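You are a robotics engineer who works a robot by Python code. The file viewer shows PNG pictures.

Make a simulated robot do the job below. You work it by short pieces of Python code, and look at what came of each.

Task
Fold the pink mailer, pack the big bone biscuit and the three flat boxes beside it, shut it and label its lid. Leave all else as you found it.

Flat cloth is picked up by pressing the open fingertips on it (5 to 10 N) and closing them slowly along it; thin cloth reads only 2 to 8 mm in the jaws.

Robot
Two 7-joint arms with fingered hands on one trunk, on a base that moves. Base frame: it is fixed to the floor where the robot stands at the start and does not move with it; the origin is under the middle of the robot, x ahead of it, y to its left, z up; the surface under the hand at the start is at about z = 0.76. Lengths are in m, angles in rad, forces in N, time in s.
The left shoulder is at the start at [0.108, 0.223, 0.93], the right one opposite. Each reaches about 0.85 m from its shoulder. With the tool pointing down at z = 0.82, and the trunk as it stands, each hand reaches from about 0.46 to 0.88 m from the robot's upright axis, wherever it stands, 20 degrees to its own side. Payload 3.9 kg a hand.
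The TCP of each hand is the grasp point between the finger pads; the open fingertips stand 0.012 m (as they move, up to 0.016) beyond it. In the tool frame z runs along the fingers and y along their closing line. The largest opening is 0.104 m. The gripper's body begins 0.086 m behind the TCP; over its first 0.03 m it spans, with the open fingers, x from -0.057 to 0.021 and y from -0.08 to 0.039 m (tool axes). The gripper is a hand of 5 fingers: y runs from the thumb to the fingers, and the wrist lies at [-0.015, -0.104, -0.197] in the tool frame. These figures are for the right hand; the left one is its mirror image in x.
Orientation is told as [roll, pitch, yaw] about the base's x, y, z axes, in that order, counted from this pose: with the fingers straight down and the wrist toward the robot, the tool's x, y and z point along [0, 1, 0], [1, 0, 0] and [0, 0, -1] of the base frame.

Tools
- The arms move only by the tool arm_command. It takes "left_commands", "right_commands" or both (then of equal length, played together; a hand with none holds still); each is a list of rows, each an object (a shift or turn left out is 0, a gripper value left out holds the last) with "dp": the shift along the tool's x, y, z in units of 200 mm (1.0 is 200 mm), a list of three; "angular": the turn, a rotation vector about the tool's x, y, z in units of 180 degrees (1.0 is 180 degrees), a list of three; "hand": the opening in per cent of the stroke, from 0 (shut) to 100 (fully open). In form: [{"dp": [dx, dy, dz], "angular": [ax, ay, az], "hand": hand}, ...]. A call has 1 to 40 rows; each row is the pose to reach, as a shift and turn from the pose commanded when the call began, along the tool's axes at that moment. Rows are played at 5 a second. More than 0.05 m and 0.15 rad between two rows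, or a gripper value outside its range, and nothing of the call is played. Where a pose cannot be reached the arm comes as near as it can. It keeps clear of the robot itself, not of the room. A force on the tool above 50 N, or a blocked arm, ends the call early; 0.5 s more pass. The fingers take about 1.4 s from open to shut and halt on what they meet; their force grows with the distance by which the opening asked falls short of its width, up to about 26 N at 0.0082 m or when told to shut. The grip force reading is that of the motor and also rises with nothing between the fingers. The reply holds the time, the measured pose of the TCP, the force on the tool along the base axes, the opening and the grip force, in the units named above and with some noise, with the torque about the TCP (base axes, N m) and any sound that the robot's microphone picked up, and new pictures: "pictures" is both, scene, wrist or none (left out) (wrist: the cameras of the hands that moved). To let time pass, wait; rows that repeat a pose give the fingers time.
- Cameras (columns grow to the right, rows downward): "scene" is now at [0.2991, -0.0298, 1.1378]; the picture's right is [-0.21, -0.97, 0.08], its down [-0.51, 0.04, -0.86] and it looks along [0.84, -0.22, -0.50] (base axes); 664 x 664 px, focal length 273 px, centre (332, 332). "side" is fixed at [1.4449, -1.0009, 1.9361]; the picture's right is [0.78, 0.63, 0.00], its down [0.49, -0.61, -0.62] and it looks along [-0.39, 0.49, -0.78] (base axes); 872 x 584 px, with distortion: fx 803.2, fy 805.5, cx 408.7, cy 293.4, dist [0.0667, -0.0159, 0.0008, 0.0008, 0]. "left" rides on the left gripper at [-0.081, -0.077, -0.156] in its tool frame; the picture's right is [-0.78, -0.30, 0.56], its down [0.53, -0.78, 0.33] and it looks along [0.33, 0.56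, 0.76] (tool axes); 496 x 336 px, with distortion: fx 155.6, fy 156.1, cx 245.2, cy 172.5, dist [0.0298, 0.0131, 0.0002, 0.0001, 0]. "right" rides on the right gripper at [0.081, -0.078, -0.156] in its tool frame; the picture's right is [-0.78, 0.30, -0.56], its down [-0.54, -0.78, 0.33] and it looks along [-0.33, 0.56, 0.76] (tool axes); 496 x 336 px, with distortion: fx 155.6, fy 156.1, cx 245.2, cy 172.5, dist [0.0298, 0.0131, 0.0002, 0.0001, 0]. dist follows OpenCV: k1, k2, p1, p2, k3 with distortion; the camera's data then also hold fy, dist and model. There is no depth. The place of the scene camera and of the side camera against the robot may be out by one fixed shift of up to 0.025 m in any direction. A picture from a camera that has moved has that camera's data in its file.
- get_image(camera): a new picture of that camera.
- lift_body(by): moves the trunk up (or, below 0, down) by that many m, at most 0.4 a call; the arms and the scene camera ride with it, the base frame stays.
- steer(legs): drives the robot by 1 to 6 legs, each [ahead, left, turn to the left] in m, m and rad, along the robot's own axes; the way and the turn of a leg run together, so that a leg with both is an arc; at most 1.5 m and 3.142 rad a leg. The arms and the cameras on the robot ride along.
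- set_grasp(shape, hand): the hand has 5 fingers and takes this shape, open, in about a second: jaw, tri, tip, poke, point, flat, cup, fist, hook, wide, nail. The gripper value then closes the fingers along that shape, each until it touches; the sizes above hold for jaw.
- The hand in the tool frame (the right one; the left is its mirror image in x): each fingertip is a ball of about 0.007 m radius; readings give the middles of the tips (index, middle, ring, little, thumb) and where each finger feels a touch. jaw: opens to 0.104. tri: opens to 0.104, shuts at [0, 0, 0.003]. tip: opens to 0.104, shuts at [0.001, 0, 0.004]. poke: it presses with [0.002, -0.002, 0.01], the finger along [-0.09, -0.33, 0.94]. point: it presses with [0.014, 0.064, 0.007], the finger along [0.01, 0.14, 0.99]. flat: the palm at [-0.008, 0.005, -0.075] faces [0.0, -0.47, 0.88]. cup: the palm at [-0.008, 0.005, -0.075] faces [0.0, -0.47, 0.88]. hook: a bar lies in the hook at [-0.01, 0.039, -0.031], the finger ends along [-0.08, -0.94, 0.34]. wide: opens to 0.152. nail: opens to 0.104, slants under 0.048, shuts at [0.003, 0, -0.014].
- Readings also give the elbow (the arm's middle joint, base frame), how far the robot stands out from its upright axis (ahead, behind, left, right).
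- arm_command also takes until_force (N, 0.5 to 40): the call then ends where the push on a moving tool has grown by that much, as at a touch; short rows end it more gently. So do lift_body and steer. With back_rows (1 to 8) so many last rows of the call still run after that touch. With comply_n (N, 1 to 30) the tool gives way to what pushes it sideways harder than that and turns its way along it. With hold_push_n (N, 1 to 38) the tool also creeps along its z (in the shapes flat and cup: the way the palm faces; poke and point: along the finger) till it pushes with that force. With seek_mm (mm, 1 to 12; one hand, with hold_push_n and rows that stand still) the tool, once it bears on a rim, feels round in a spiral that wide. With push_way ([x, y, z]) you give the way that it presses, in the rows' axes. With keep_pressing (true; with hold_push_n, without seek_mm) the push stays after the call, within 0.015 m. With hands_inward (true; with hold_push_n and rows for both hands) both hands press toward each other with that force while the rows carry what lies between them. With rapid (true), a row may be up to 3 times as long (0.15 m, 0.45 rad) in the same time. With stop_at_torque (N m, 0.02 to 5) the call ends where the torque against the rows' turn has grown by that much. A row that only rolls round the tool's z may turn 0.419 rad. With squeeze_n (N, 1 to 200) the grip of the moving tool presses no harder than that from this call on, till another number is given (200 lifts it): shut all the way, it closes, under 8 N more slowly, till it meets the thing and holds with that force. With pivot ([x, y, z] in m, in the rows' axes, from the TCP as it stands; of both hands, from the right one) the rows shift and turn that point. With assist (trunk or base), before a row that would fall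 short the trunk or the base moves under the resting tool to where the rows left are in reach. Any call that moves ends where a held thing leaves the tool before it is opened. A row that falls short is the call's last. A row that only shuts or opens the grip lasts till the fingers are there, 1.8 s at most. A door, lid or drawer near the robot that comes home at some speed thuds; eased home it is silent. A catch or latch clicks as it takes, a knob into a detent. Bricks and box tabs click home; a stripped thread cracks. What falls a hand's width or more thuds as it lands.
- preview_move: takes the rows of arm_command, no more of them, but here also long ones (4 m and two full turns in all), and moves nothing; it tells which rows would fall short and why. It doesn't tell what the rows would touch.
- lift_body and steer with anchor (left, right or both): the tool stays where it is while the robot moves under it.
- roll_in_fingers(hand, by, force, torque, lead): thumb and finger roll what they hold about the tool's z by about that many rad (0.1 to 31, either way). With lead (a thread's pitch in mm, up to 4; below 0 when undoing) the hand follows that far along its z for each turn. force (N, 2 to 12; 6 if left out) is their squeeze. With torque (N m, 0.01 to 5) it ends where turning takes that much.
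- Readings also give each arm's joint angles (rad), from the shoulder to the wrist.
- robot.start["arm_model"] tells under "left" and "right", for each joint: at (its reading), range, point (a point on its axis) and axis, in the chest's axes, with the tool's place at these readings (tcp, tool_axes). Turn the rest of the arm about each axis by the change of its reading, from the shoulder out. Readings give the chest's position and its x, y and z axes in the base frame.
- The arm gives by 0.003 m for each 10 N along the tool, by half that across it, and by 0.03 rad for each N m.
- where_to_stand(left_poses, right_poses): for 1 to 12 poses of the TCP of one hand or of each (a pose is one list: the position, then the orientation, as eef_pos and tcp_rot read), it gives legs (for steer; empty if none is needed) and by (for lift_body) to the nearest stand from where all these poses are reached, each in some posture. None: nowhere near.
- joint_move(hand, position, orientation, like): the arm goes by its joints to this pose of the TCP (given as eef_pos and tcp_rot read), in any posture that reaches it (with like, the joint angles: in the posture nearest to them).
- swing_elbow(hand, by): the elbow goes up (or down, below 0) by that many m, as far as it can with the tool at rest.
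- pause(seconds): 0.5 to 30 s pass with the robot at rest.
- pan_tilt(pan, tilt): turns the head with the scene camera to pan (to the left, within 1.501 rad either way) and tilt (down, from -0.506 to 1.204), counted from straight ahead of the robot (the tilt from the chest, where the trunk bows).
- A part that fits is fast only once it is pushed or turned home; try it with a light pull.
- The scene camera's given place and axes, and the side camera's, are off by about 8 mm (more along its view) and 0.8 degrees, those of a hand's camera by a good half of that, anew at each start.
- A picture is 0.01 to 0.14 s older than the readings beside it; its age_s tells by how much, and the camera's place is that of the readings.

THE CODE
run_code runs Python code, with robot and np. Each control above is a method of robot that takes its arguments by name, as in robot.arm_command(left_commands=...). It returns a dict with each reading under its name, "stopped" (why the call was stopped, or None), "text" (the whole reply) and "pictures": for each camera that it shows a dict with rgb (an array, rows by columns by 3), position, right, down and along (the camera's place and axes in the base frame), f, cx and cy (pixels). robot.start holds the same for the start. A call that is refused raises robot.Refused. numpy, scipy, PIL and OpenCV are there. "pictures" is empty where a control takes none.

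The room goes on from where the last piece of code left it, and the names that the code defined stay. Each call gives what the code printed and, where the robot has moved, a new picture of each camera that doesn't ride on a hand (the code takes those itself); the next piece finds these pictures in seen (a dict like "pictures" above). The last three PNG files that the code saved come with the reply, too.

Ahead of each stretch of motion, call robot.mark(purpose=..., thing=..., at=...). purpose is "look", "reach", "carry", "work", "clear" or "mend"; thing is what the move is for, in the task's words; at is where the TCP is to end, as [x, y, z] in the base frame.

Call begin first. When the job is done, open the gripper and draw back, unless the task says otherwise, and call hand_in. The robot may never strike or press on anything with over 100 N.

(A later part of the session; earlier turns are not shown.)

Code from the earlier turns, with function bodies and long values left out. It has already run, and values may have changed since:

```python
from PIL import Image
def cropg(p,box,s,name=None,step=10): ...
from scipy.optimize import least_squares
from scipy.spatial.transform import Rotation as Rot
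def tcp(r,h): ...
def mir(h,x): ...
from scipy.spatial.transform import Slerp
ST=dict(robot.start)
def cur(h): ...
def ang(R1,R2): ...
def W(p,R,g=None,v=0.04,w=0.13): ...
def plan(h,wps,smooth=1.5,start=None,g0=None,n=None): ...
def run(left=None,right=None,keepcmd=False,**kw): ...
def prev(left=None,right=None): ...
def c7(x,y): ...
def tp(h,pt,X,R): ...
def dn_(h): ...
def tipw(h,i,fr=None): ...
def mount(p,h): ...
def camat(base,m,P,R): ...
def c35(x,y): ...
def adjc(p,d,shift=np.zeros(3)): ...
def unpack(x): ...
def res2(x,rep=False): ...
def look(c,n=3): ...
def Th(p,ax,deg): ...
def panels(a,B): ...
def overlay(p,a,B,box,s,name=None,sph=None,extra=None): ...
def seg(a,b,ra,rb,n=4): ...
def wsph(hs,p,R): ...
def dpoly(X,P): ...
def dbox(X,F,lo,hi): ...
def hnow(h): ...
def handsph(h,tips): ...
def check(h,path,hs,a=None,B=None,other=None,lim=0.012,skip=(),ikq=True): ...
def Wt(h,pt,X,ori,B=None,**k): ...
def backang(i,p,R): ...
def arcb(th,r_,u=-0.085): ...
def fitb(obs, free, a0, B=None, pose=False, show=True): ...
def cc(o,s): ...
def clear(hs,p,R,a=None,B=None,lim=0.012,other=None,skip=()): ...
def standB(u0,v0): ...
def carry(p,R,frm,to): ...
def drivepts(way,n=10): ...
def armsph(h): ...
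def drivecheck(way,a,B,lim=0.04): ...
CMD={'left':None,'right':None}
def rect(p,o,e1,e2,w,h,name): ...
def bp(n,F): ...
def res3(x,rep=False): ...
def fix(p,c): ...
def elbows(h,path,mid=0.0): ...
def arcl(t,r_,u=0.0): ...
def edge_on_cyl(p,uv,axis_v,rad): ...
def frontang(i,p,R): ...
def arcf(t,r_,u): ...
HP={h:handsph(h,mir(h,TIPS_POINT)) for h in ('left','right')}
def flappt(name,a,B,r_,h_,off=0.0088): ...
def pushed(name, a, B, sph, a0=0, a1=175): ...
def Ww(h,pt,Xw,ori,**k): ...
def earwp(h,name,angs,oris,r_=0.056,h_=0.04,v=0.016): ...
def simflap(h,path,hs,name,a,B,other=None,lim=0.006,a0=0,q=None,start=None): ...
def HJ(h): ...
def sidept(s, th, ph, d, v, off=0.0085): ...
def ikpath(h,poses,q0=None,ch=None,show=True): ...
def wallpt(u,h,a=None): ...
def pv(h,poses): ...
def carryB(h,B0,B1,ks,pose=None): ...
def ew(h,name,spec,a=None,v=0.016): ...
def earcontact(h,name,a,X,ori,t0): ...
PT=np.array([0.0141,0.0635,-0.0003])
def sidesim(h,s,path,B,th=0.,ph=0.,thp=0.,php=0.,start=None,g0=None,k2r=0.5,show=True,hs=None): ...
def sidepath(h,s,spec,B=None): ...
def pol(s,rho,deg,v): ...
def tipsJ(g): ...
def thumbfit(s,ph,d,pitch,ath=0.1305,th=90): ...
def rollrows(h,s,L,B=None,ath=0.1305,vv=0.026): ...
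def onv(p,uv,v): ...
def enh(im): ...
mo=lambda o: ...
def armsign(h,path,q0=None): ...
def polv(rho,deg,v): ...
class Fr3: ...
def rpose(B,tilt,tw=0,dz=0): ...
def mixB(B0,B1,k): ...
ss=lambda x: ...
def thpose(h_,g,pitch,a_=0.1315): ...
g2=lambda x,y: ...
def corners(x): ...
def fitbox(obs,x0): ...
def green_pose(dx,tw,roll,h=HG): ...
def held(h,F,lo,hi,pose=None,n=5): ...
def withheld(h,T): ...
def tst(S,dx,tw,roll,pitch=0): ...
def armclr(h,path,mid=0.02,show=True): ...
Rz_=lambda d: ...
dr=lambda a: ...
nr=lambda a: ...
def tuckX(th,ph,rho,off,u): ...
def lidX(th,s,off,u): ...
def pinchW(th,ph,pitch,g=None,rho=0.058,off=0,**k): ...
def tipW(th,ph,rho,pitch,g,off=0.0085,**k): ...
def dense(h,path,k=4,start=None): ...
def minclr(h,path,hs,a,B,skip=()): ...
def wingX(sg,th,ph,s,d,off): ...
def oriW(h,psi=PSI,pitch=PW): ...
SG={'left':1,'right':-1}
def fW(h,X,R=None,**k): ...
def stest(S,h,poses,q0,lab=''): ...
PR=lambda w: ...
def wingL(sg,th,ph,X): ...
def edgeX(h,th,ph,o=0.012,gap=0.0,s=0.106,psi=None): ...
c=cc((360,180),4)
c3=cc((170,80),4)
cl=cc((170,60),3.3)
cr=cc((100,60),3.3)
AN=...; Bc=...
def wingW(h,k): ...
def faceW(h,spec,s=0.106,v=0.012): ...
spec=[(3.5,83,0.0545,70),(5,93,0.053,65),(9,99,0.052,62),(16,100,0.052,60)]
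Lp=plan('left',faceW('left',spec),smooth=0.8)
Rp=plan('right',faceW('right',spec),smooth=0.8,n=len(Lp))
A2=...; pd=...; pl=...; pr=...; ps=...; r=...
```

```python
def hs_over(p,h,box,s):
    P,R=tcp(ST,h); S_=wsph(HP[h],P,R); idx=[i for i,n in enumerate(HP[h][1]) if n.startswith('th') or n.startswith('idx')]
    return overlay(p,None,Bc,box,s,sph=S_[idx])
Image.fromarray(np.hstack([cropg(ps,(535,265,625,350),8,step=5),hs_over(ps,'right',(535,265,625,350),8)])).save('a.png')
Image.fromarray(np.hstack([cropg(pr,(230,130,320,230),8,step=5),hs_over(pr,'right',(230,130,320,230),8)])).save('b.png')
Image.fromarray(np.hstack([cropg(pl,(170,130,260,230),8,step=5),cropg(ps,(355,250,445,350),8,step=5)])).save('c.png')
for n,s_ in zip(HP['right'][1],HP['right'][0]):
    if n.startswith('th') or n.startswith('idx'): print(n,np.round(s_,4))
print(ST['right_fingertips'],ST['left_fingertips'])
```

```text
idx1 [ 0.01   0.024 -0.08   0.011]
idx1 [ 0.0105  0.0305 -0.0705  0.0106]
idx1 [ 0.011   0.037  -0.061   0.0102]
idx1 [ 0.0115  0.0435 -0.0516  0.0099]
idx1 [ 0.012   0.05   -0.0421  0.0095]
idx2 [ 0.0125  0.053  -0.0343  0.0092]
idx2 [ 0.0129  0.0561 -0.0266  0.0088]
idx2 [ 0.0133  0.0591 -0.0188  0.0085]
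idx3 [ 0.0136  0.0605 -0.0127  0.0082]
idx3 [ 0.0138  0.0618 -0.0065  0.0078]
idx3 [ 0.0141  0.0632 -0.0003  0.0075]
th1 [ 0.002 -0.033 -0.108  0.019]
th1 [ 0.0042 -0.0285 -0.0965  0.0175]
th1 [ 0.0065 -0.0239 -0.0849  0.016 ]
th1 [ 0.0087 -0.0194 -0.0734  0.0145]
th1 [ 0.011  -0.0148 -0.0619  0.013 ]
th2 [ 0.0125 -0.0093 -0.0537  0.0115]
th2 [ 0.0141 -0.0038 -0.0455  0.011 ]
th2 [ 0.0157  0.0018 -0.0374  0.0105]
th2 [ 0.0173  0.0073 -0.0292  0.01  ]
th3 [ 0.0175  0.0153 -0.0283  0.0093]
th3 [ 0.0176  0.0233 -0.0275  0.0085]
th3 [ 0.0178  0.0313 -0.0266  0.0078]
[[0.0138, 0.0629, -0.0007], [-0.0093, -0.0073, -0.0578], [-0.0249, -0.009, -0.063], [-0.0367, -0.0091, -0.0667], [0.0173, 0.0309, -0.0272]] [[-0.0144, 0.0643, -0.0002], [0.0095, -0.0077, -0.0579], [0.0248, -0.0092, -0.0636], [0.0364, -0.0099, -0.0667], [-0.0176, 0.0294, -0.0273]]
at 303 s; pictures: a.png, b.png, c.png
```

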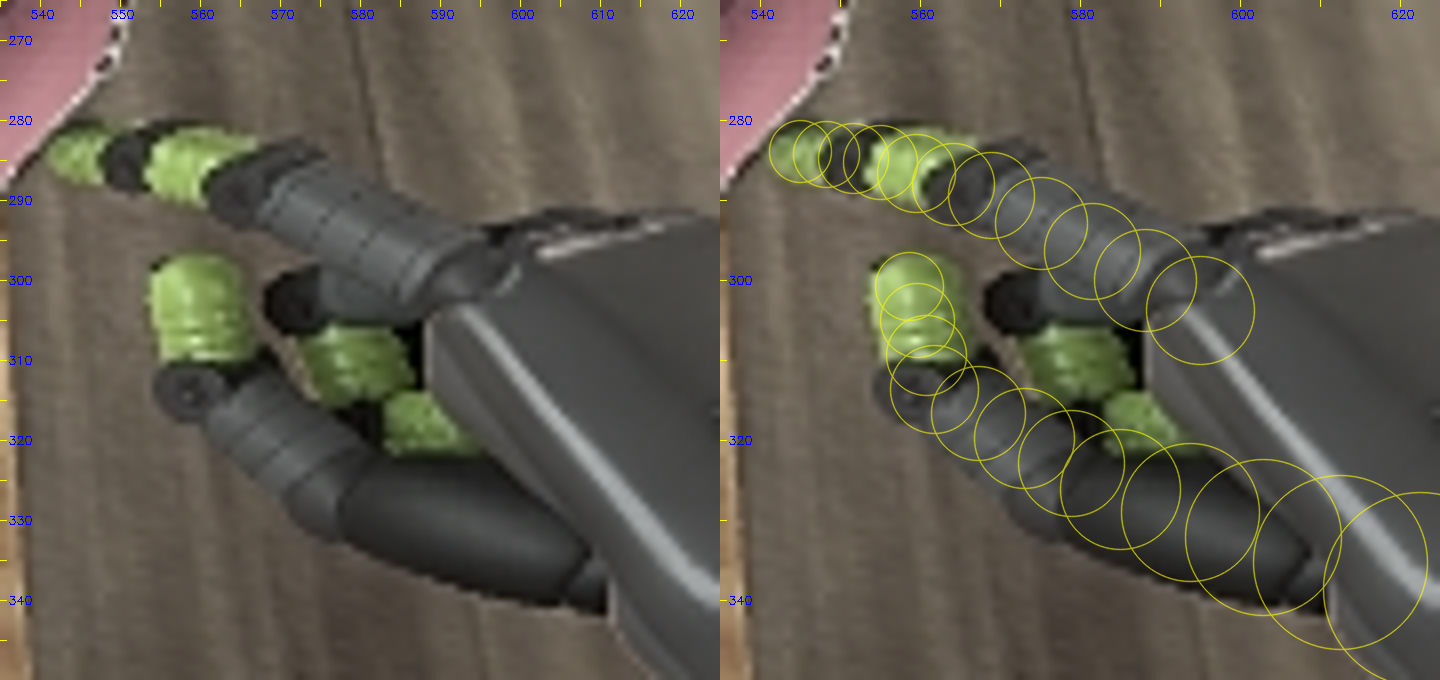

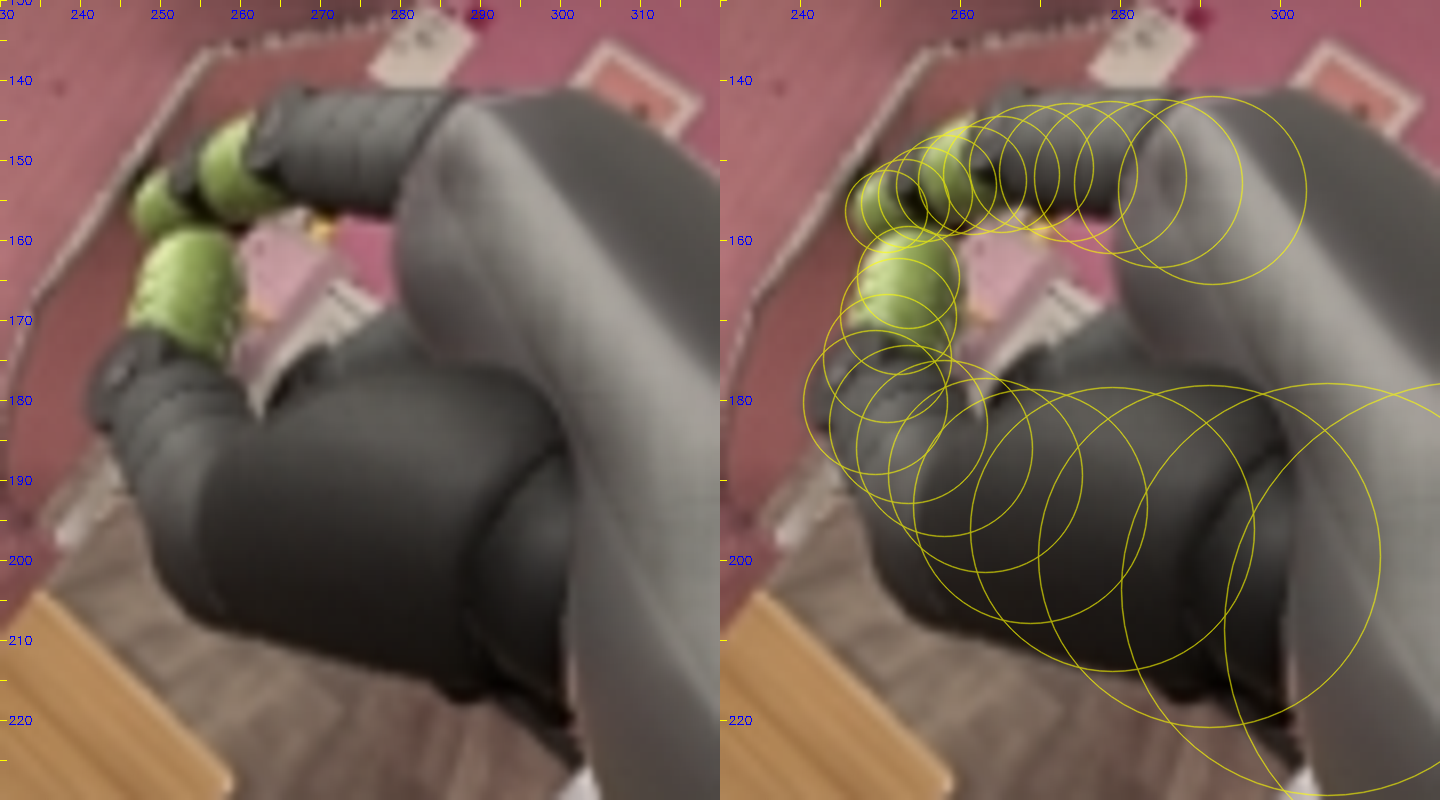

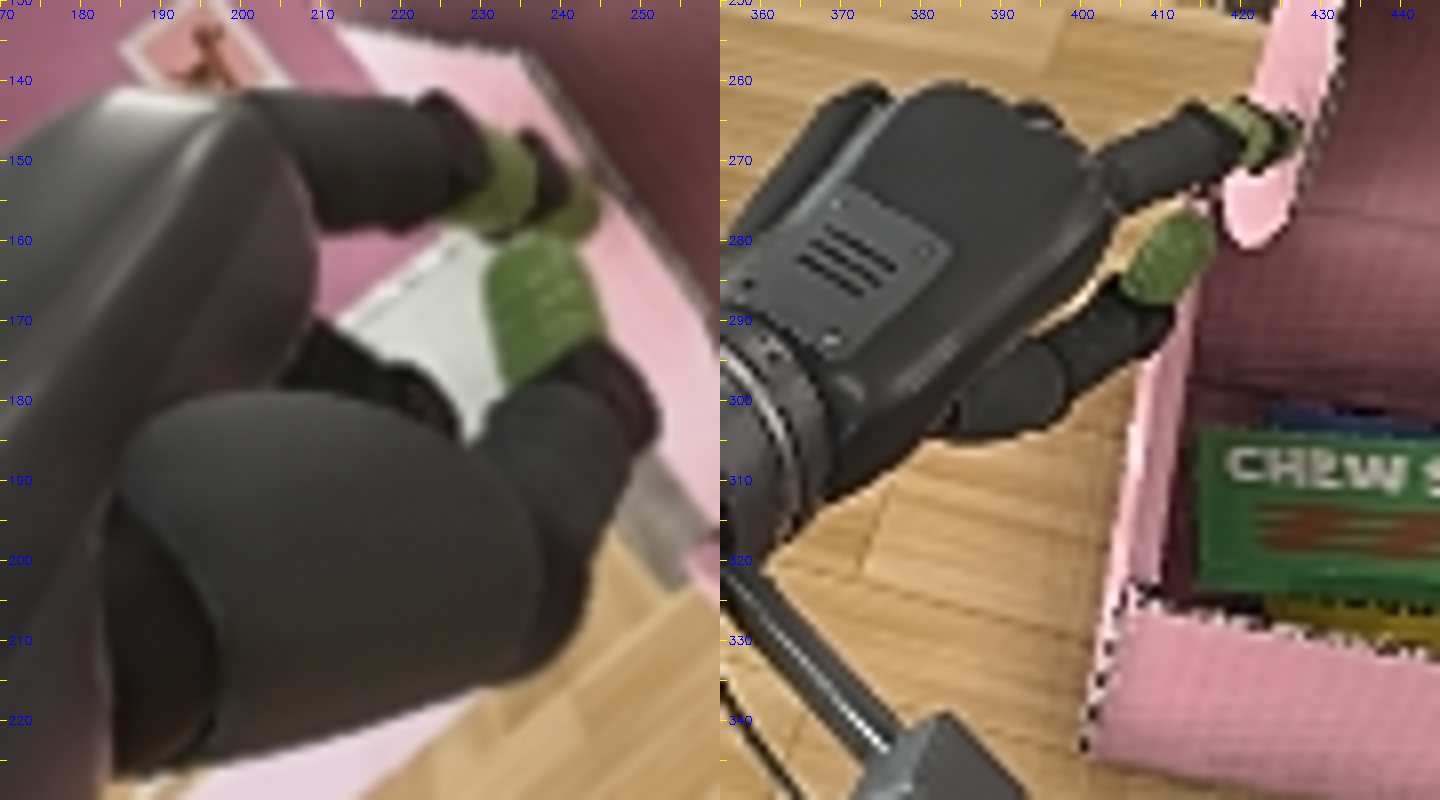

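```python
c=cc((360,180),4); c3=cc((170,80),4); cl=cc((170,130),8); cr=cc((230,130),8)
AN,Bc=fitb([(ps,'floor',3,c(620,742)),(ps,'floor',2,c(167,660)),(ps,'lid',2,c(292,168)),(ps,'lid',1,c(806,219)),(pl,'wF',4,cl(523,55)),(pr,'wN',4,cr(210,57)),(pr,'wN',3,cr(36,300)),
 (pd,'floor',0,c3(265,571)),(pd,'floor',1,c3(628,803)),(pd,'wF',4,c3(679,398)),(pd,'lid',1,c3(226,196)),(pd,'lid',2,c3(588,410))],['lid','wN','wF'],{**A2,'lid':7},Bc,pose=True)
for h,k in (('left','wF'),('right','wN')): print(h,'s,d,off',wingL(SG[h],AN['lid'],AN[k],tipw(h,0)))
IDX=np.array(seg(np.array([0.0125,0.054,-0.0343]),np.array([0.0133,0.0595,-0.0188]),0.0088,0.0082,8)+seg(np.array([0.0133,0.0595,-0.0188]),PT,0.0082,0.0075,10))
THB=np.array(seg(np.array([0.017,0.0065,-0.027]),np.array([0.0175,0.031,-0.027]),0.0092,0.0082,8))
def jigR(h,thh,psi,tau=0):
    sg=SG[h]; t,p=np.radians(thh),np.radians(psi); m=np.array([0,np.cos(t),-np.sin(t)]); es=np.array([0,np.sin(t),np.cos(t)]); uh=np.array([sg,0,0.])
    ui=np.cos(np.radians(tau))*uh+np.sin(np.radians(tau))*es
    z=-np.cos(p)*ui-np.sin(p)*m; y=np.sin(p)*ui-np.cos(p)*m
    return Bc.R@np.c_[np.cross(y,z),y,z]
JC=np.array([0.0145,0.0515,-0.018])
def jig(h,th,ph,S,gam,psi,tau=0,gi=0.,gt=0.):
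    R=jigR(h,th-gam,psi,tau); sg=SG[h]; Pn=panels({**AN,'lid':th,'wN':ph,'wF':ph},Bc); wk='wF' if sg>0 else 'wN'
    o=wingX(sg,th,90,S,0,0); m=wingX(sg,th,90,S,1,0)-o
    def pos(x): return Bc.w(o+x[0]*np.array([sg,0,0])+x[1]*m)-R@mir(h,JC)
    def f(x):
        p=pos(x); a=(dpoly(p+mir(h,IDX[:,:3])@R.T,Pn['lid'])-IDX[:,3]).min(); b=(dpoly(p+mir(h,THB[:,:3])@R.T,Pn[wk])-THB[:,3]).min()
        return [(a-gi)*1000,(b-gt)*1000]
    s=least_squares(f,[0.006+gt,-0.008-gi],x_scale=0.001); return pos(s.x),R,s.x
for tau in (0,20,35):
  for h in ('left','right'):
    poses=[]
    for th,ph,S,gam,psi in ((1,70,0.118,0,-5),(3,98,0.118,0,10),(28,98,0.108,12,10),(57,98,0.102,25,10)):
        p,R,x=jig(h,th,ph,S,gam,psi,tau); poses.append((p,R))
        print('   ',tau,h,th,np.round(x,4),clear(HP[h],p,R,{**AN,'lid':th,'wN':ph,'wF':ph},Bc,0.012))
    stest(ST['robot x, y, heading'],h,poses,ST[h+'_joint angles'],'tau %d'%tau)
```

```text
{'lid': 6.6, 'wN': 101.9, 'wF': 100.7} pose [-0.4  0.2  0. ] res [-0.5, 0.7, 0.4, 0.5, 0.6, 0.4, -0.2, 0.2, -0.3, 0.9, -0.2, 0.0, 0.4, -0.2, -0.1, -0.2, -1.1, -0.4, -0.7, -1.0, -0.5, 0.3, 1.5, 1.2]
left s,d,off [0.0982 0.0665 0.0126]
right s,d,off [0.0957 0.0666 0.0111]
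    0 left 1 [0.0145 0.0016] {'lid': ('idx3', -1), 'wF': ('idx3', -1)}
    0 left 3 [0.0028 0.0006] {'lid': ('idx2', -1), 'wF': ('idx2', -3)}
    0 left 28 [0.003  0.0002] {'lid': ('idx2', -1), 'wF': ('idx2', -2)}
    0 left 57 [ 0.0037 -0.0004] {'table': ('wrist', -42), 'lid': ('idx2', -1), 'eFF': ('ring2', 0), 'oF': ('ring1', -5), 'sF': ('ring1', -4), 'iF': ('ring1', 1), 'wF': ('idx2', -2)}
tau 0 [ 0.75  0.34 -1.8 ] left ['e0.000/0.00 m0.17(j6)', 'e0.000/0.00 m0.42(j6)', 'e0.000/0.00 m0.67(j6)', 'e0.000/0.00 m0.53(j1)'] [ 0.25  0.13 -0.19  1.33 -0.57  0.66  1.96] elb [0.98 0.18 0.82] wr [ 0.87 -0.1   0.77]
    0 right 1 [0.0145 0.0016] {'lid': ('idx3', 0), 'wN': ('idx3', -1)}
    0 right 3 [0.0028 0.0006] {'lid': ('idx2', 0), 'wN': ('idx2', -2)}
    0 right 28 [0.003  0.0002] {'lid': ('idx2', 0), 'wN': ('idx2', -1)}
    0 right 57 [ 0.0037 -0.0004] {'lid': ('idx2', 0), 'eFN': ('ring2', 0), 'oN': ('ring1', -5), 'sN': ('ring1', -4), 'iN': ('ring1', 1), 'wN': ('idx2', -1)}
tau 0 [ 0.75  0.34 -1.8 ] right ['e0.002/0.01 m0.16(j3)', 'e0.000/0.00 m0.56(j1)', 'e0.000/0.00 m0.51(j1)', 'e0.000/0.00 m0.48(j1)'] [ 0.76  0.08  0.18  0.52  2.01 -1.42 -0.87] elb [0.45 0.15 0.9 ] wr [ 0.34 -0.1   0.77]
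    20 left 1 [0.0162 0.002 ] {'lid': ('idx3', 0), 'wF': ('idx3', -1)}
    20 left 3 [0.0036 0.0012] {'lid': ('idx2', -1), 'wF': ('idx2', -2)}
    20 left 28 [0.0039 0.0007] {'lid': ('idx2', -1), 'wF': ('idx2', -2)}
    20 left 57 [ 0.0046 -0.0002] {'table': ('wrist', 3), 'lid': ('idx3', -1), 'oF': ('mid2', 7), 'sF': ('mid2', 7), 'wF': ('idx3', -2)}
tau 20 [ 0.75  0.34 -1.8 ] left ['e0.000/0.00 m0.54(j6)', 'e0.000/0.00 m0.65(j6)', 'e0.000/0.00 m0.66(j6)', 'e0.000/0.00 m0.58(j1)'] [ 0.16  0.17 -0.21  1.59 -0.94  0.29  2.11] elb [1.   0.2  0.82] wr [ 0.87 -0.07  0.82]
    20 right 1 [0.0162 0.002 ] {'lid': ('idx3', 0), 'wN': ('idx3', -1)}
    20 right 3 [0.0036 0.0012] {'lid': ('idx3', 0), 'wN': ('idx2', -1)}
    20 right 28 [0.0039 0.0007] {'lid': ('idx3', 0), 'wN': ('idx3', -1)}
    20 right 57 [ 0.0046 -0.0002] {'lid': ('idx3', -1), 'eFN': ('mid2', 12), 'oN': ('mid2', 6), 'sN': ('mid2', 6), 'iN': ('mid2', 12), 'wN': ('idx3', -1)}
tau 20 [ 0.75  0.34 -1.8 ] right ['e0.000/0.00 m0.56(j3)', 'e0.000/0.00 m0.73(j4)', 'e0.000/0.00 m0.65(j4)', 'e0.000/0.00 m0.56(j4)'] [ 0.58  0.3  -0.28  0.99  2.3  -0.94 -0.92] elb [0.4  0.22 0.87] wr [ 0.34 -0.07  0.82]
    35 left 1 [0.0189 0.0035] {'lid': ('idx3', 0), 'wF': ('idx3', -1)}
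    35 left 3 [0.0042 0.0016] {'lid': ('idx3', -1), 'wF': ('idx2', -2)}
    35 left 28 [0.0045 0.0011] {'lid': ('idx3', -1), 'wF': ('idx3', -2)}
    35 left 57 [ 0.0053 -0.0002] {'lid': ('idx3', -1), 'wF': ('idx3', -2)}
tau 35 [ 0.75  0.34 -1.8 ] left ['e0.000/0.00 m0.49(j2)', 'e0.000/0.00 m0.72(j3)', 'e0.000/0.00 m0.64(j6)', 'e0.000/0.00 m0.34(j6)'] [ 0.48  0.67 -0.95  1.74 -1.16 -0.5   2.66] elb [1.12 0.1  0.9 ] wr [ 0.86 -0.05  0.85]
    35 right 1 [0.0189 0.0035] {'lid': ('idx3', 0), 'wN': ('idx3', -1)}
    35 right 3 [0.0042 0.0016] {'lid': ('idx3', 0), 'wN': ('idx3', -1)}
    35 right 28 [0.0045 0.0011] {'lid': ('idx3', -1), 'wN': ('idx3', -1)}
    35 right 57 [ 0.0053 -0.0002] {'lid': ('idx3', 0), 'wN': ('idx3', -1)}
tau 35 [ 0.75  0.34 -1.8 ] right ['e0.000/0.00 m0.75(j3)', 'e0.000/0.00 m0.96(j4)', 'e0.000/0.00 m0.85(j4)', 'e0.000/0.00 m0.68(j4)'] [ 0.51  0.41 -0.36  1.24  2.19 -0.65 -0.89] elb [0.37 0.25 0.87] wr [ 0.35 -0.05  0.85]
at 303 s; pictures: none, as the robot has not moved
```

```python
TAU=35
def jigP(h,th,S,gam,psi,x0,x1,**k):
    R=jigR(h,th-gam,psi,TAU); sg=SG[h]; o=wingX(sg,th,90,S,0,0); m=wingX(sg,th,90,S,1,0)-o
    return W(Bc.w(o+x0*np.array([sg,0,0])+x1*m)-R@mir(h,JC),R,**k)
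P2={}
for h in ('left','right'):
    wp=jigP(h,2,0.118,0,10,0.032,-0.004,v=0.02,w=0.14); R0=oriW(h,60); S_=Slerp([0,1],Rot.from_matrix([R0,wp['R']]))
    print(np.degrees(ang(R0,wp['R'])))
    P2[h]=[fW(h,wingX(SG[h],4,85,0.098,0.064,0.009),R0,v=0.016),fW(h,wingX(SG[h],2,66,0.10,0.064,0.011),S_(0.08).as_matrix(),v=0.018),fW(h,[SG[h]*0.158,-0.05,0.182],S_(0.5).as_matrix(),v=0.025,w=0.14),wp]
n=max(len(plan(h,P2[h],smooth=1.0)) for h in P2); Lp=plan('left',P2['left'],smooth=1.0,n=n); Rp=plan('right',P2['right'],smooth=1.0,n=n)
A2={**AN,'lid':2,'wN':70,'wF':70}
check('left',Lp,HP['left'],A2,Bc,lim=0.009); check('right',Rp,HP['right'],A2,Bc,lim=0.009); armsign('left',Lp)
r=prev(left=Lp,right=Rp)
```

```text
61.24847236126273
61.24847236126274
    left 1 {'wF': ('idx3', -4)}
    left 2 {'wF': ('idx3', 5)}
    left 9 {'wF': ('th2', 7)}
    left 10 {'wF': ('th2', 6)}
    left 11 rows, end q [ 1.14  0.88 -1.3   1.78  0.34 -0.55  2.07] elbow [1.15 0.01 1.03]
    right 1 {'wN': ('idx3', -3)}
    right 2 {'wN': ('idx3', 4)}
    right 9 {'wN': ('th2', 8)}
    right 10 {'wN': ('th2', 6)}
    right 11 rows, end q [ 1.06  0.56 -0.82  1.1   1.79 -0.73  0.16] elbow [0.31 0.16 0.99]
arm-sign [193, 189, 183, 180, 177, 173, 168, 163, 159, 154, 152]
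11 rows: every row is in reach
left fingertips at the last pose, as now bent (base frame): [[0.737, -0.344, 0.95], [0.787, -0.264, 0.955], [0.8, -0.262, 0.944], [0.81, -0.26, 0.937], [0.751, -0.305, 0.964]]
right fingertips at the last pose, as now bent (base frame): [[0.473, -0.343, 0.95], [0.422, -0.264, 0.954], [0.41, -0.261, 0.944], [0.4, -0.26, 0.936], [0.458, -0.306, 0.964]]
at 303 s; pictures: scene, side
```

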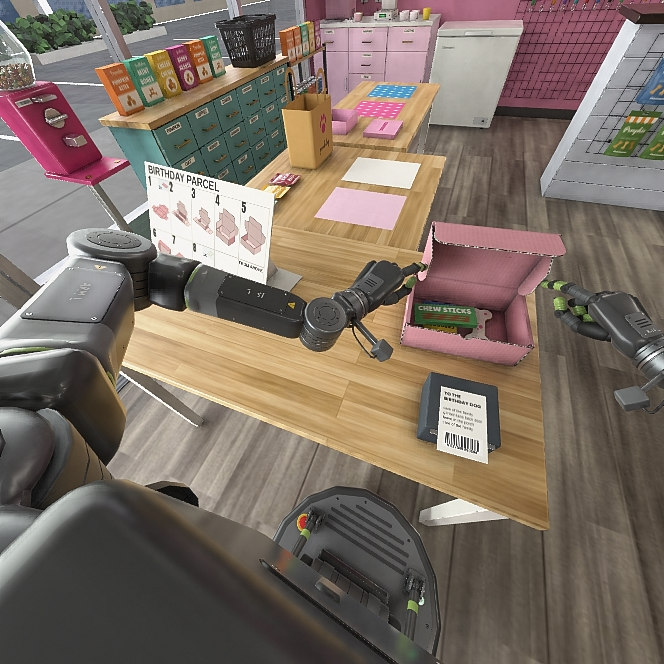

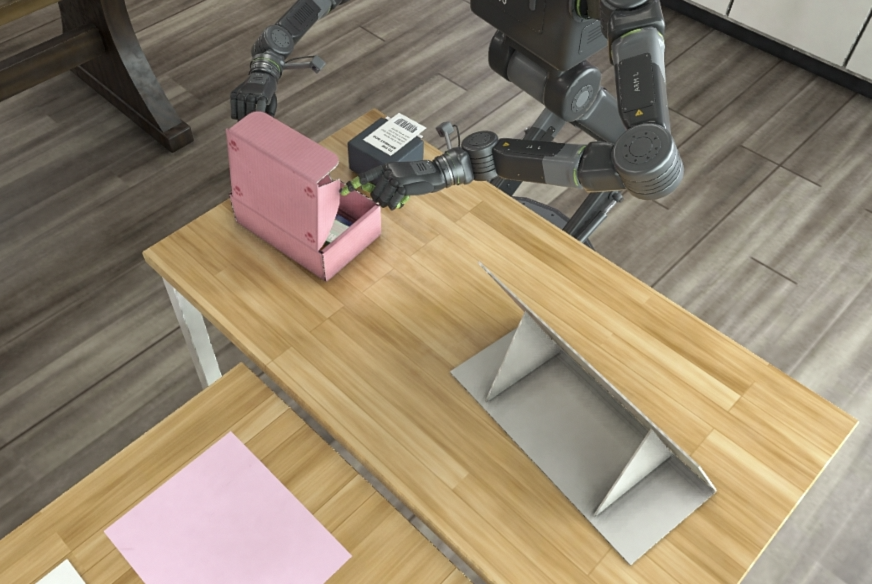

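```python
for h in ('left','right'):
    wp=jigP(h,2,0.108,0,10,0.032,-0.004,v=0.02,w=0.14); P2[h][-1]=wp; P2[h][2]['p']=P2[h][2]['p']-[0,0,0.005]
Lp=plan('left',P2['left'],smooth=1.0,n=n); Rp=plan('right',P2['right'],smooth=1.0,n=n)
robot.mark(purpose='mend',thing='lid and wings of the pink mailer',at=Lp[-1][0].tolist())
r=run(left=Lp,right=Rp,keepcmd=True)
for h in ('left','right'):
    p,R=cur(h); print(h,'cmd',np.round(Bc.l(p+R@mir(h,PT)),4),'meas',tipw(h,0),tipw(h,4))
pl=look('left'); pr=look('right'); ps=look('scene'); pd=look('side')
Image.fromarray(np.hstack([overlay(pl,A2,Bc,(170,60,400,300),3.3),overlay(pr,A2,Bc,(100,60,330,300),3.3)])).save('a.png'); overlay(pd,A2,Bc,(170,80,430,310),4,'b.png'); overlay(ps,A2,Bc,(360,180,640,400),4,'c.png')
```

```text
t 305.8 stopped: None
  left [ 0.7358 -0.281   0.9227] [-0.962 -0.136 -1.433] F [0.5, -0.1, 0.3] M [0.04, 0.03, -0.01] gap 0.0 0.1 q [ 1.38  0.9  -1.63  1.78  0.18 -0.5   2.39]
  right [ 0.4728 -0.2814  0.9183] [ 0.969 -0.131 -1.713] F [0.9, 0.5, 0.1] M [0.03, -0.01, -0.01] gap 0.0961 0.0 q [ 1.14  0.62 -1.03  1.1   1.99 -0.63  0.09]
  | left_touch: [-, -, -, -, [-0.0219, 0.0034, -0.022]]
  | left joints allow a turn about the tool's z of: [6.283, -2.793]
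  | right joints allow a turn about the tool's z of: [1.745, -0.698]
left cmd [ 0.1327 -0.0959  0.1768] meas [ 0.1309 -0.0951  0.1799] [ 0.1455 -0.059   0.1943]
right cmd [-0.1327 -0.0959  0.1768] meas [-0.134  -0.0959  0.1752] [-0.1488 -0.0593  0.1888]
at 306 s; pictures: scene, side, a.png, b.png, c.png
```

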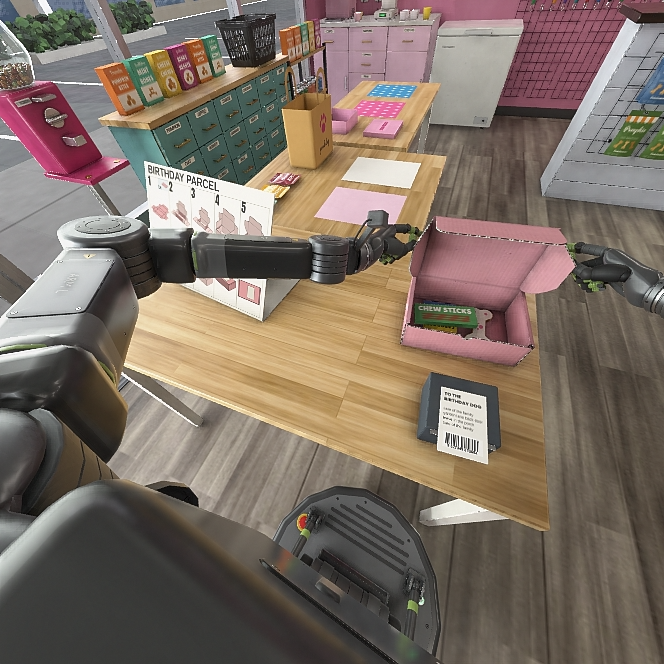

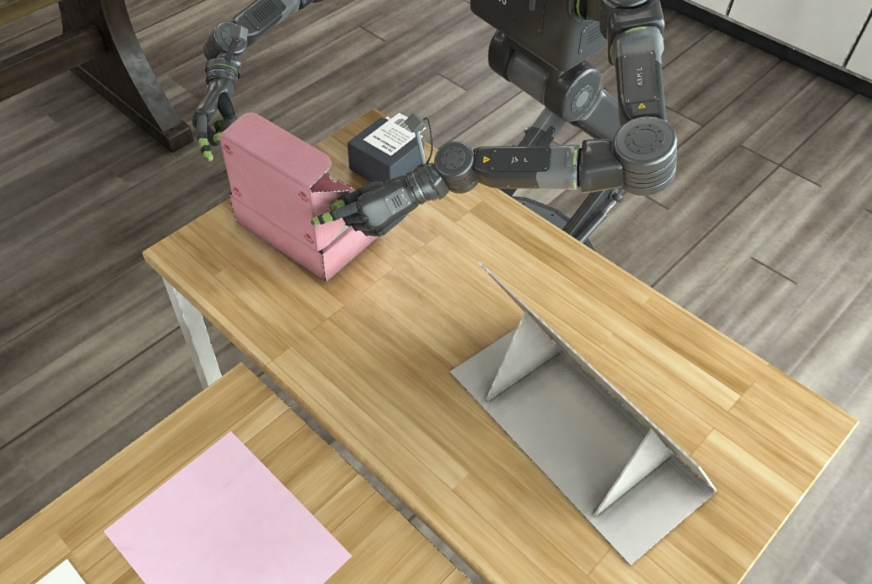

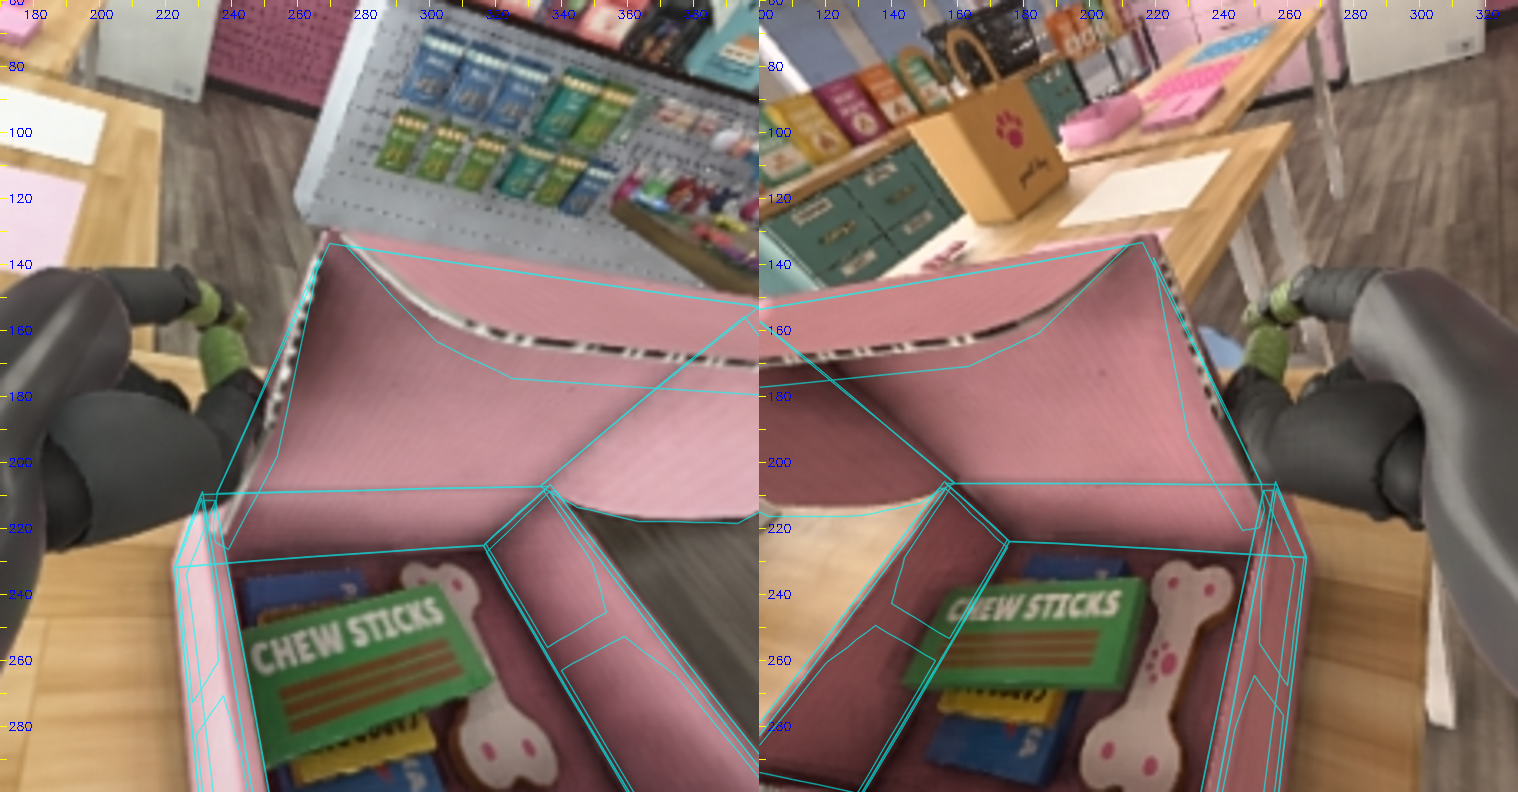

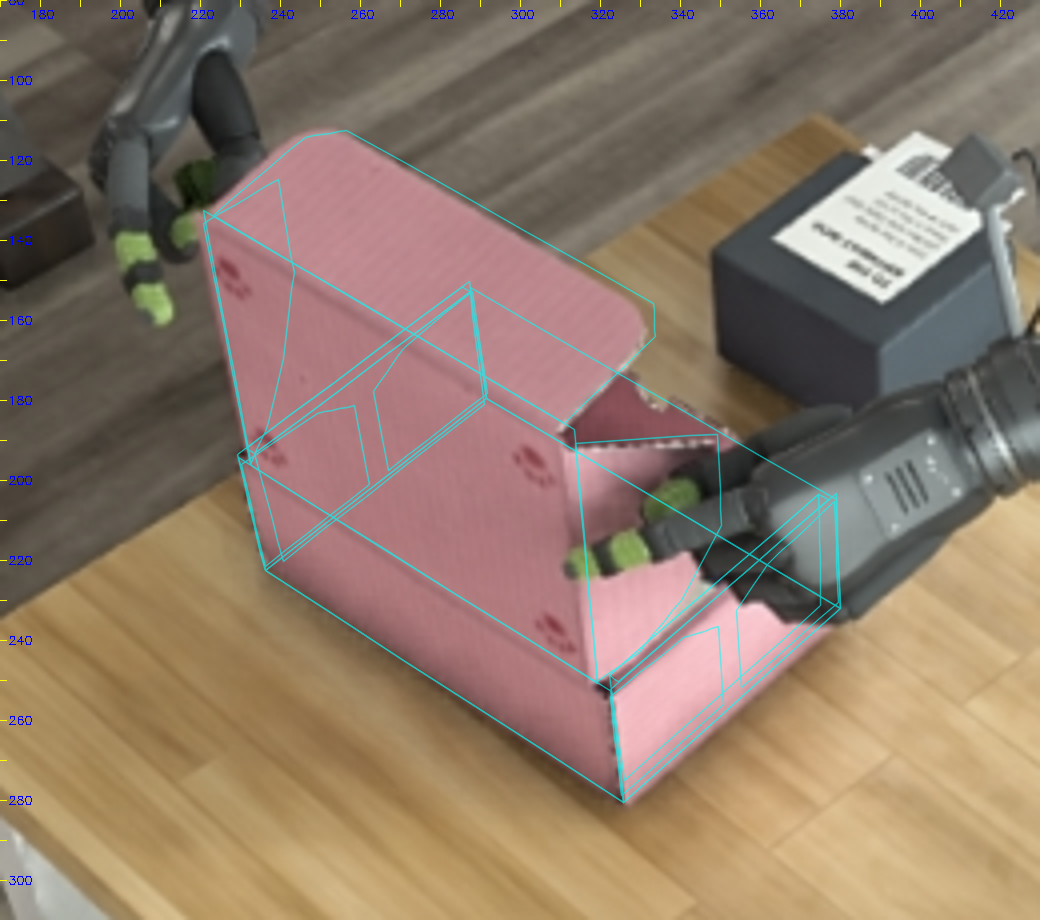

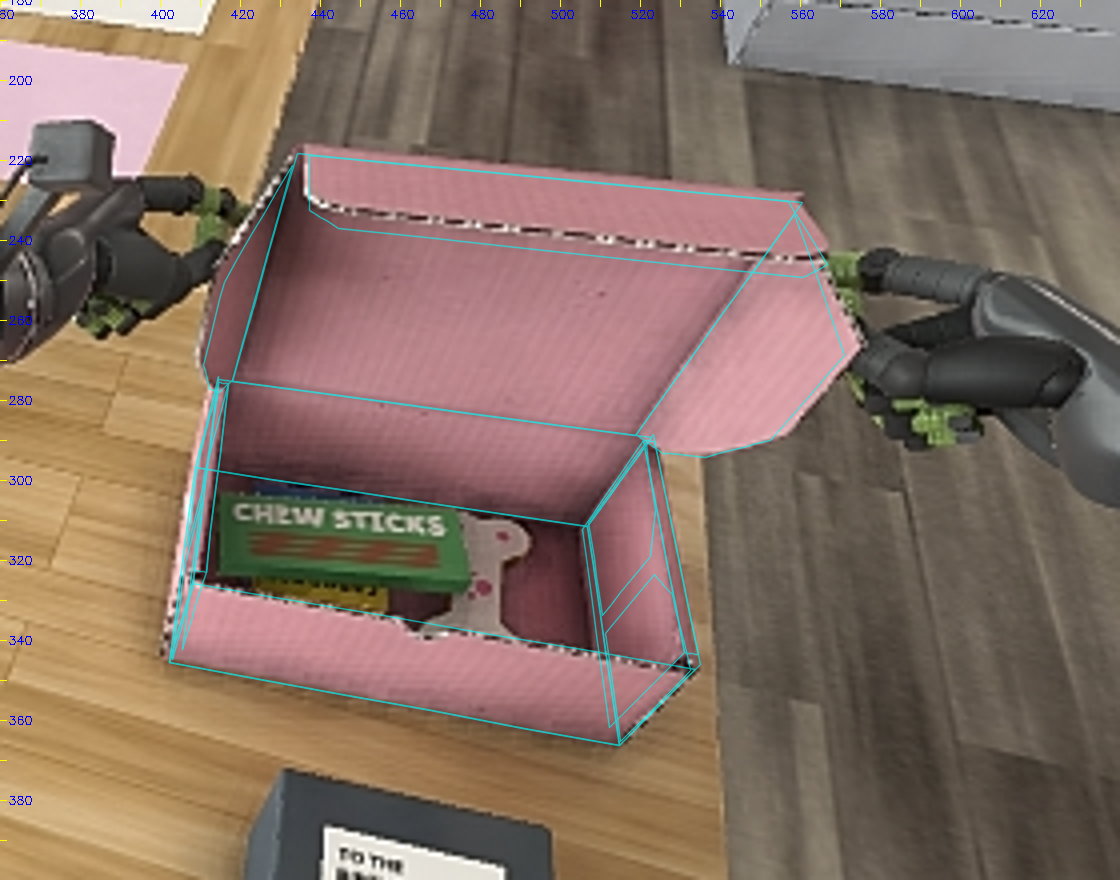

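```python
import inspect
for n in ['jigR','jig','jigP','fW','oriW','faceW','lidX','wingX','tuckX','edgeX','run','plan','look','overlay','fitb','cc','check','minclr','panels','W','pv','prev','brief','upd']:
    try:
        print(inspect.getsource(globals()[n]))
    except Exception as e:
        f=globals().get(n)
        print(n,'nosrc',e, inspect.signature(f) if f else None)
```

```text
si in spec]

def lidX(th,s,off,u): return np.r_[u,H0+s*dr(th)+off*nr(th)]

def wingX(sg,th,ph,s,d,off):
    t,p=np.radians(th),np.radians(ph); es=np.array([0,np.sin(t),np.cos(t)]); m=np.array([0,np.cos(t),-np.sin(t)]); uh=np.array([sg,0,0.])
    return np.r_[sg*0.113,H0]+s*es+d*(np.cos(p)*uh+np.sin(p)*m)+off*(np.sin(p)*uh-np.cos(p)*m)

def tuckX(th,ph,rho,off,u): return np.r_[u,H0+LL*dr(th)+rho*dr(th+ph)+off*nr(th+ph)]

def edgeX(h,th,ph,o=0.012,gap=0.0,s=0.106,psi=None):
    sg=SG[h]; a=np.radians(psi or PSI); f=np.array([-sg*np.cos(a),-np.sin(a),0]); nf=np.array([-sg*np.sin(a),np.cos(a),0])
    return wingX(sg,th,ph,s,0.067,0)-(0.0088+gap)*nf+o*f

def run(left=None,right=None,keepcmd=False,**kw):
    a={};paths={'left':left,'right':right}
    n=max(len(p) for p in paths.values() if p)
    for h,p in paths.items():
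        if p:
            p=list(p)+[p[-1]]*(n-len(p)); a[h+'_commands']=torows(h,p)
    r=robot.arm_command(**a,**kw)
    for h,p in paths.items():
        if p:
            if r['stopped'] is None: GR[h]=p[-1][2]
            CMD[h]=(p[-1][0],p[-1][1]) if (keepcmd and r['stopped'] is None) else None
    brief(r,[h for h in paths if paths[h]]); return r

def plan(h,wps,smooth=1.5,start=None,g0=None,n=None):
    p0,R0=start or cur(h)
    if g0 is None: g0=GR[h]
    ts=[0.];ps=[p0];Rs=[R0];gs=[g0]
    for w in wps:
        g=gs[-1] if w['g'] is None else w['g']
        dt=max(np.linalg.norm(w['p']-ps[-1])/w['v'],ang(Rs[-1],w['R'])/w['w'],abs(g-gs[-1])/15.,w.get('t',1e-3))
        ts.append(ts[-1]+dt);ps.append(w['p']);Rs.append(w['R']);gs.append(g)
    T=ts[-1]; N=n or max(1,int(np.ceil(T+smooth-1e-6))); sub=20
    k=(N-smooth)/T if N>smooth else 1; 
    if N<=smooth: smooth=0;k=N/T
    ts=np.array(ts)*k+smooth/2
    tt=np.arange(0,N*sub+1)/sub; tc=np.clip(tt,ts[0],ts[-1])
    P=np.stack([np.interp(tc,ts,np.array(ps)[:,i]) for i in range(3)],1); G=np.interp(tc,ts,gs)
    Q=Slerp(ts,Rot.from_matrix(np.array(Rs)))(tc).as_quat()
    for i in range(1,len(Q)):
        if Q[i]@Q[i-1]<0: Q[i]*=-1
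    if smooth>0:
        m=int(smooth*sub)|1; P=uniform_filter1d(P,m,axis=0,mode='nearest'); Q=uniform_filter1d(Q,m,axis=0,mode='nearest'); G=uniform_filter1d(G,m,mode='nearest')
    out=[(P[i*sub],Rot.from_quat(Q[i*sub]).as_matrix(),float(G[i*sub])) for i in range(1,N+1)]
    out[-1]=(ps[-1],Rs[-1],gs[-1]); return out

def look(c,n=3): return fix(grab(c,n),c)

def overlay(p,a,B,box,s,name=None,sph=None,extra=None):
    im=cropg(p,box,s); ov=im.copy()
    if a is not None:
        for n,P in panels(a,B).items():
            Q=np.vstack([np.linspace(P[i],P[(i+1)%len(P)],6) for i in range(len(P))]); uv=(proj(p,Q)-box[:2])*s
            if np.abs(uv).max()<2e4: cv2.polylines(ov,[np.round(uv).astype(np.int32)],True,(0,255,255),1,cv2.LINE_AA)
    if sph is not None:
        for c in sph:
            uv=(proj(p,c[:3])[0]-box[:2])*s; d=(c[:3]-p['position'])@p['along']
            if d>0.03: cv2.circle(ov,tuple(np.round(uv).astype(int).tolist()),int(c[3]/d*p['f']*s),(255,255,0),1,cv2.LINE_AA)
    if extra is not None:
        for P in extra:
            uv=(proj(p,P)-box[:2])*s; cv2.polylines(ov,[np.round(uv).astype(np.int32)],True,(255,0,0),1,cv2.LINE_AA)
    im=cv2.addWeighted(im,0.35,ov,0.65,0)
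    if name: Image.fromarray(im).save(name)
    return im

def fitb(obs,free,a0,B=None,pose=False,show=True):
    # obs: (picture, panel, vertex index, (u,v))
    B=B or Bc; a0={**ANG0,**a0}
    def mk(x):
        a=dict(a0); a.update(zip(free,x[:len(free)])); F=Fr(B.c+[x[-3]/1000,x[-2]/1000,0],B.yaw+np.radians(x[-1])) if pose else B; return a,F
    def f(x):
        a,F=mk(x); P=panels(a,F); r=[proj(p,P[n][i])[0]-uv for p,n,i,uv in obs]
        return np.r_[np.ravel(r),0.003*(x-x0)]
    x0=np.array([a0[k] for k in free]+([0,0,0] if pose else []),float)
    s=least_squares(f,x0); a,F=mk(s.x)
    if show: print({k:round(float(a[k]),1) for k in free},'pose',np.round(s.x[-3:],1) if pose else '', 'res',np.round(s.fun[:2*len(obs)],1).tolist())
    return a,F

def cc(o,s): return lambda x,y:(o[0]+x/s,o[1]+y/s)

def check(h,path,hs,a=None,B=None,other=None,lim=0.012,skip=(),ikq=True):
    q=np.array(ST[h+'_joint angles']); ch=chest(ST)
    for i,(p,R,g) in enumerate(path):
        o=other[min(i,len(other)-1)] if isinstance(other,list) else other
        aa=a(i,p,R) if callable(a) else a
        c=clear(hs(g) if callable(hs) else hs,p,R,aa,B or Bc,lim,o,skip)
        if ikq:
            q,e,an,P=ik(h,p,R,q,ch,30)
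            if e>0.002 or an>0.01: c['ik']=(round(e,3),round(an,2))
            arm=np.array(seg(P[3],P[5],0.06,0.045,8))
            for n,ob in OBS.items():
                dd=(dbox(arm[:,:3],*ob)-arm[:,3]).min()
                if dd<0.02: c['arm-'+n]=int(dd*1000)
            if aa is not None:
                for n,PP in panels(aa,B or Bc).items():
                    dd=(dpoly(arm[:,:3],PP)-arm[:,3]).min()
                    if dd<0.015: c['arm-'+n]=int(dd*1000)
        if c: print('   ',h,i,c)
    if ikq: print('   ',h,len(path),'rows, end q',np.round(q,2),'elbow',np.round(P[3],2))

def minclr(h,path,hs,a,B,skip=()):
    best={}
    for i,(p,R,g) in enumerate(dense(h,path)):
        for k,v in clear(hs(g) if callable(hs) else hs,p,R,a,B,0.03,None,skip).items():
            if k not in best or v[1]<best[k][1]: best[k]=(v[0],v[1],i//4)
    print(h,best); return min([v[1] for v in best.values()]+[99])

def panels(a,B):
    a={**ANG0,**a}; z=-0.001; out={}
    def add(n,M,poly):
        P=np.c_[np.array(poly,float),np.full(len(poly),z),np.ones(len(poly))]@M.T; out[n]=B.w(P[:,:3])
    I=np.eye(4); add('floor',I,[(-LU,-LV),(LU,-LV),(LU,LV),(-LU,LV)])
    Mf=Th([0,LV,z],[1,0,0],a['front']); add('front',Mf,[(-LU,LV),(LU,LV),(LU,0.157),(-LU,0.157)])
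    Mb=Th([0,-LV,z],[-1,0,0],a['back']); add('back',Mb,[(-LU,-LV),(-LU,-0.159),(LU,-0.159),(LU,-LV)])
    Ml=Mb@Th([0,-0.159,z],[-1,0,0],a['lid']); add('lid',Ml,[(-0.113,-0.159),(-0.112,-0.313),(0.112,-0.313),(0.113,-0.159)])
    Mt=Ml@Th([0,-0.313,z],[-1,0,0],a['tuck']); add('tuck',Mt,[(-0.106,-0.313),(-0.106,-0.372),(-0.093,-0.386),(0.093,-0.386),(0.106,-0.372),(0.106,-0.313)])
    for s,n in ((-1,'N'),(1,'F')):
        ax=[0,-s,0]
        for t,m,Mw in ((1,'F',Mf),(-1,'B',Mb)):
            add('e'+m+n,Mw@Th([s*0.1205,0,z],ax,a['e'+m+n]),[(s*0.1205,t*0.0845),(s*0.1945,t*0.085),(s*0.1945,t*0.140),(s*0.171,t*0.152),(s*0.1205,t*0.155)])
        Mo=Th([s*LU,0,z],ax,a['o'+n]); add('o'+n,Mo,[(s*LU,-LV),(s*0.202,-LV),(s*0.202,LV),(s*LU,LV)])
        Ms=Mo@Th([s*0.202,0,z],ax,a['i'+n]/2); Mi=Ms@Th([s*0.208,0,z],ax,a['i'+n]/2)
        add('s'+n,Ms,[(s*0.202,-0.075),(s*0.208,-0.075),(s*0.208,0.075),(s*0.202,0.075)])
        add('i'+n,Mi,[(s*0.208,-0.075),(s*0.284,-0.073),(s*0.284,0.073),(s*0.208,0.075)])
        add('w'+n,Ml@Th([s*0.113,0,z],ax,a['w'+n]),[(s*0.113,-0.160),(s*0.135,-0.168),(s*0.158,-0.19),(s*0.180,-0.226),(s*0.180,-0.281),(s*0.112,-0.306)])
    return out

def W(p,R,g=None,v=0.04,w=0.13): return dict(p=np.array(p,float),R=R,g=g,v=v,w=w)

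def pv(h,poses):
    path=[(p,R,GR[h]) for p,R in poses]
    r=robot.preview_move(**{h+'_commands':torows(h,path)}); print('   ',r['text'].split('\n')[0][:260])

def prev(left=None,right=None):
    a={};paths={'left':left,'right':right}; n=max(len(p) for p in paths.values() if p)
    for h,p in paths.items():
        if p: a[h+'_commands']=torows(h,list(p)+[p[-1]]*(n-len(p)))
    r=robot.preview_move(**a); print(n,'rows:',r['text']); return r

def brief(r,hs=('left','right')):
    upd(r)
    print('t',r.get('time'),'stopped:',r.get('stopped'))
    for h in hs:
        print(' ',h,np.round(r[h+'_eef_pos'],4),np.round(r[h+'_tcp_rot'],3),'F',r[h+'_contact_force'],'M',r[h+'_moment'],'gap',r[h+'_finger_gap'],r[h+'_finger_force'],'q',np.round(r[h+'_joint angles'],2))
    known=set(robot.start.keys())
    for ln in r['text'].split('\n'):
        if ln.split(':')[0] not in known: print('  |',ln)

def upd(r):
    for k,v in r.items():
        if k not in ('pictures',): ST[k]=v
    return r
at 306 s; pictures: none, as the robot has not moved
```

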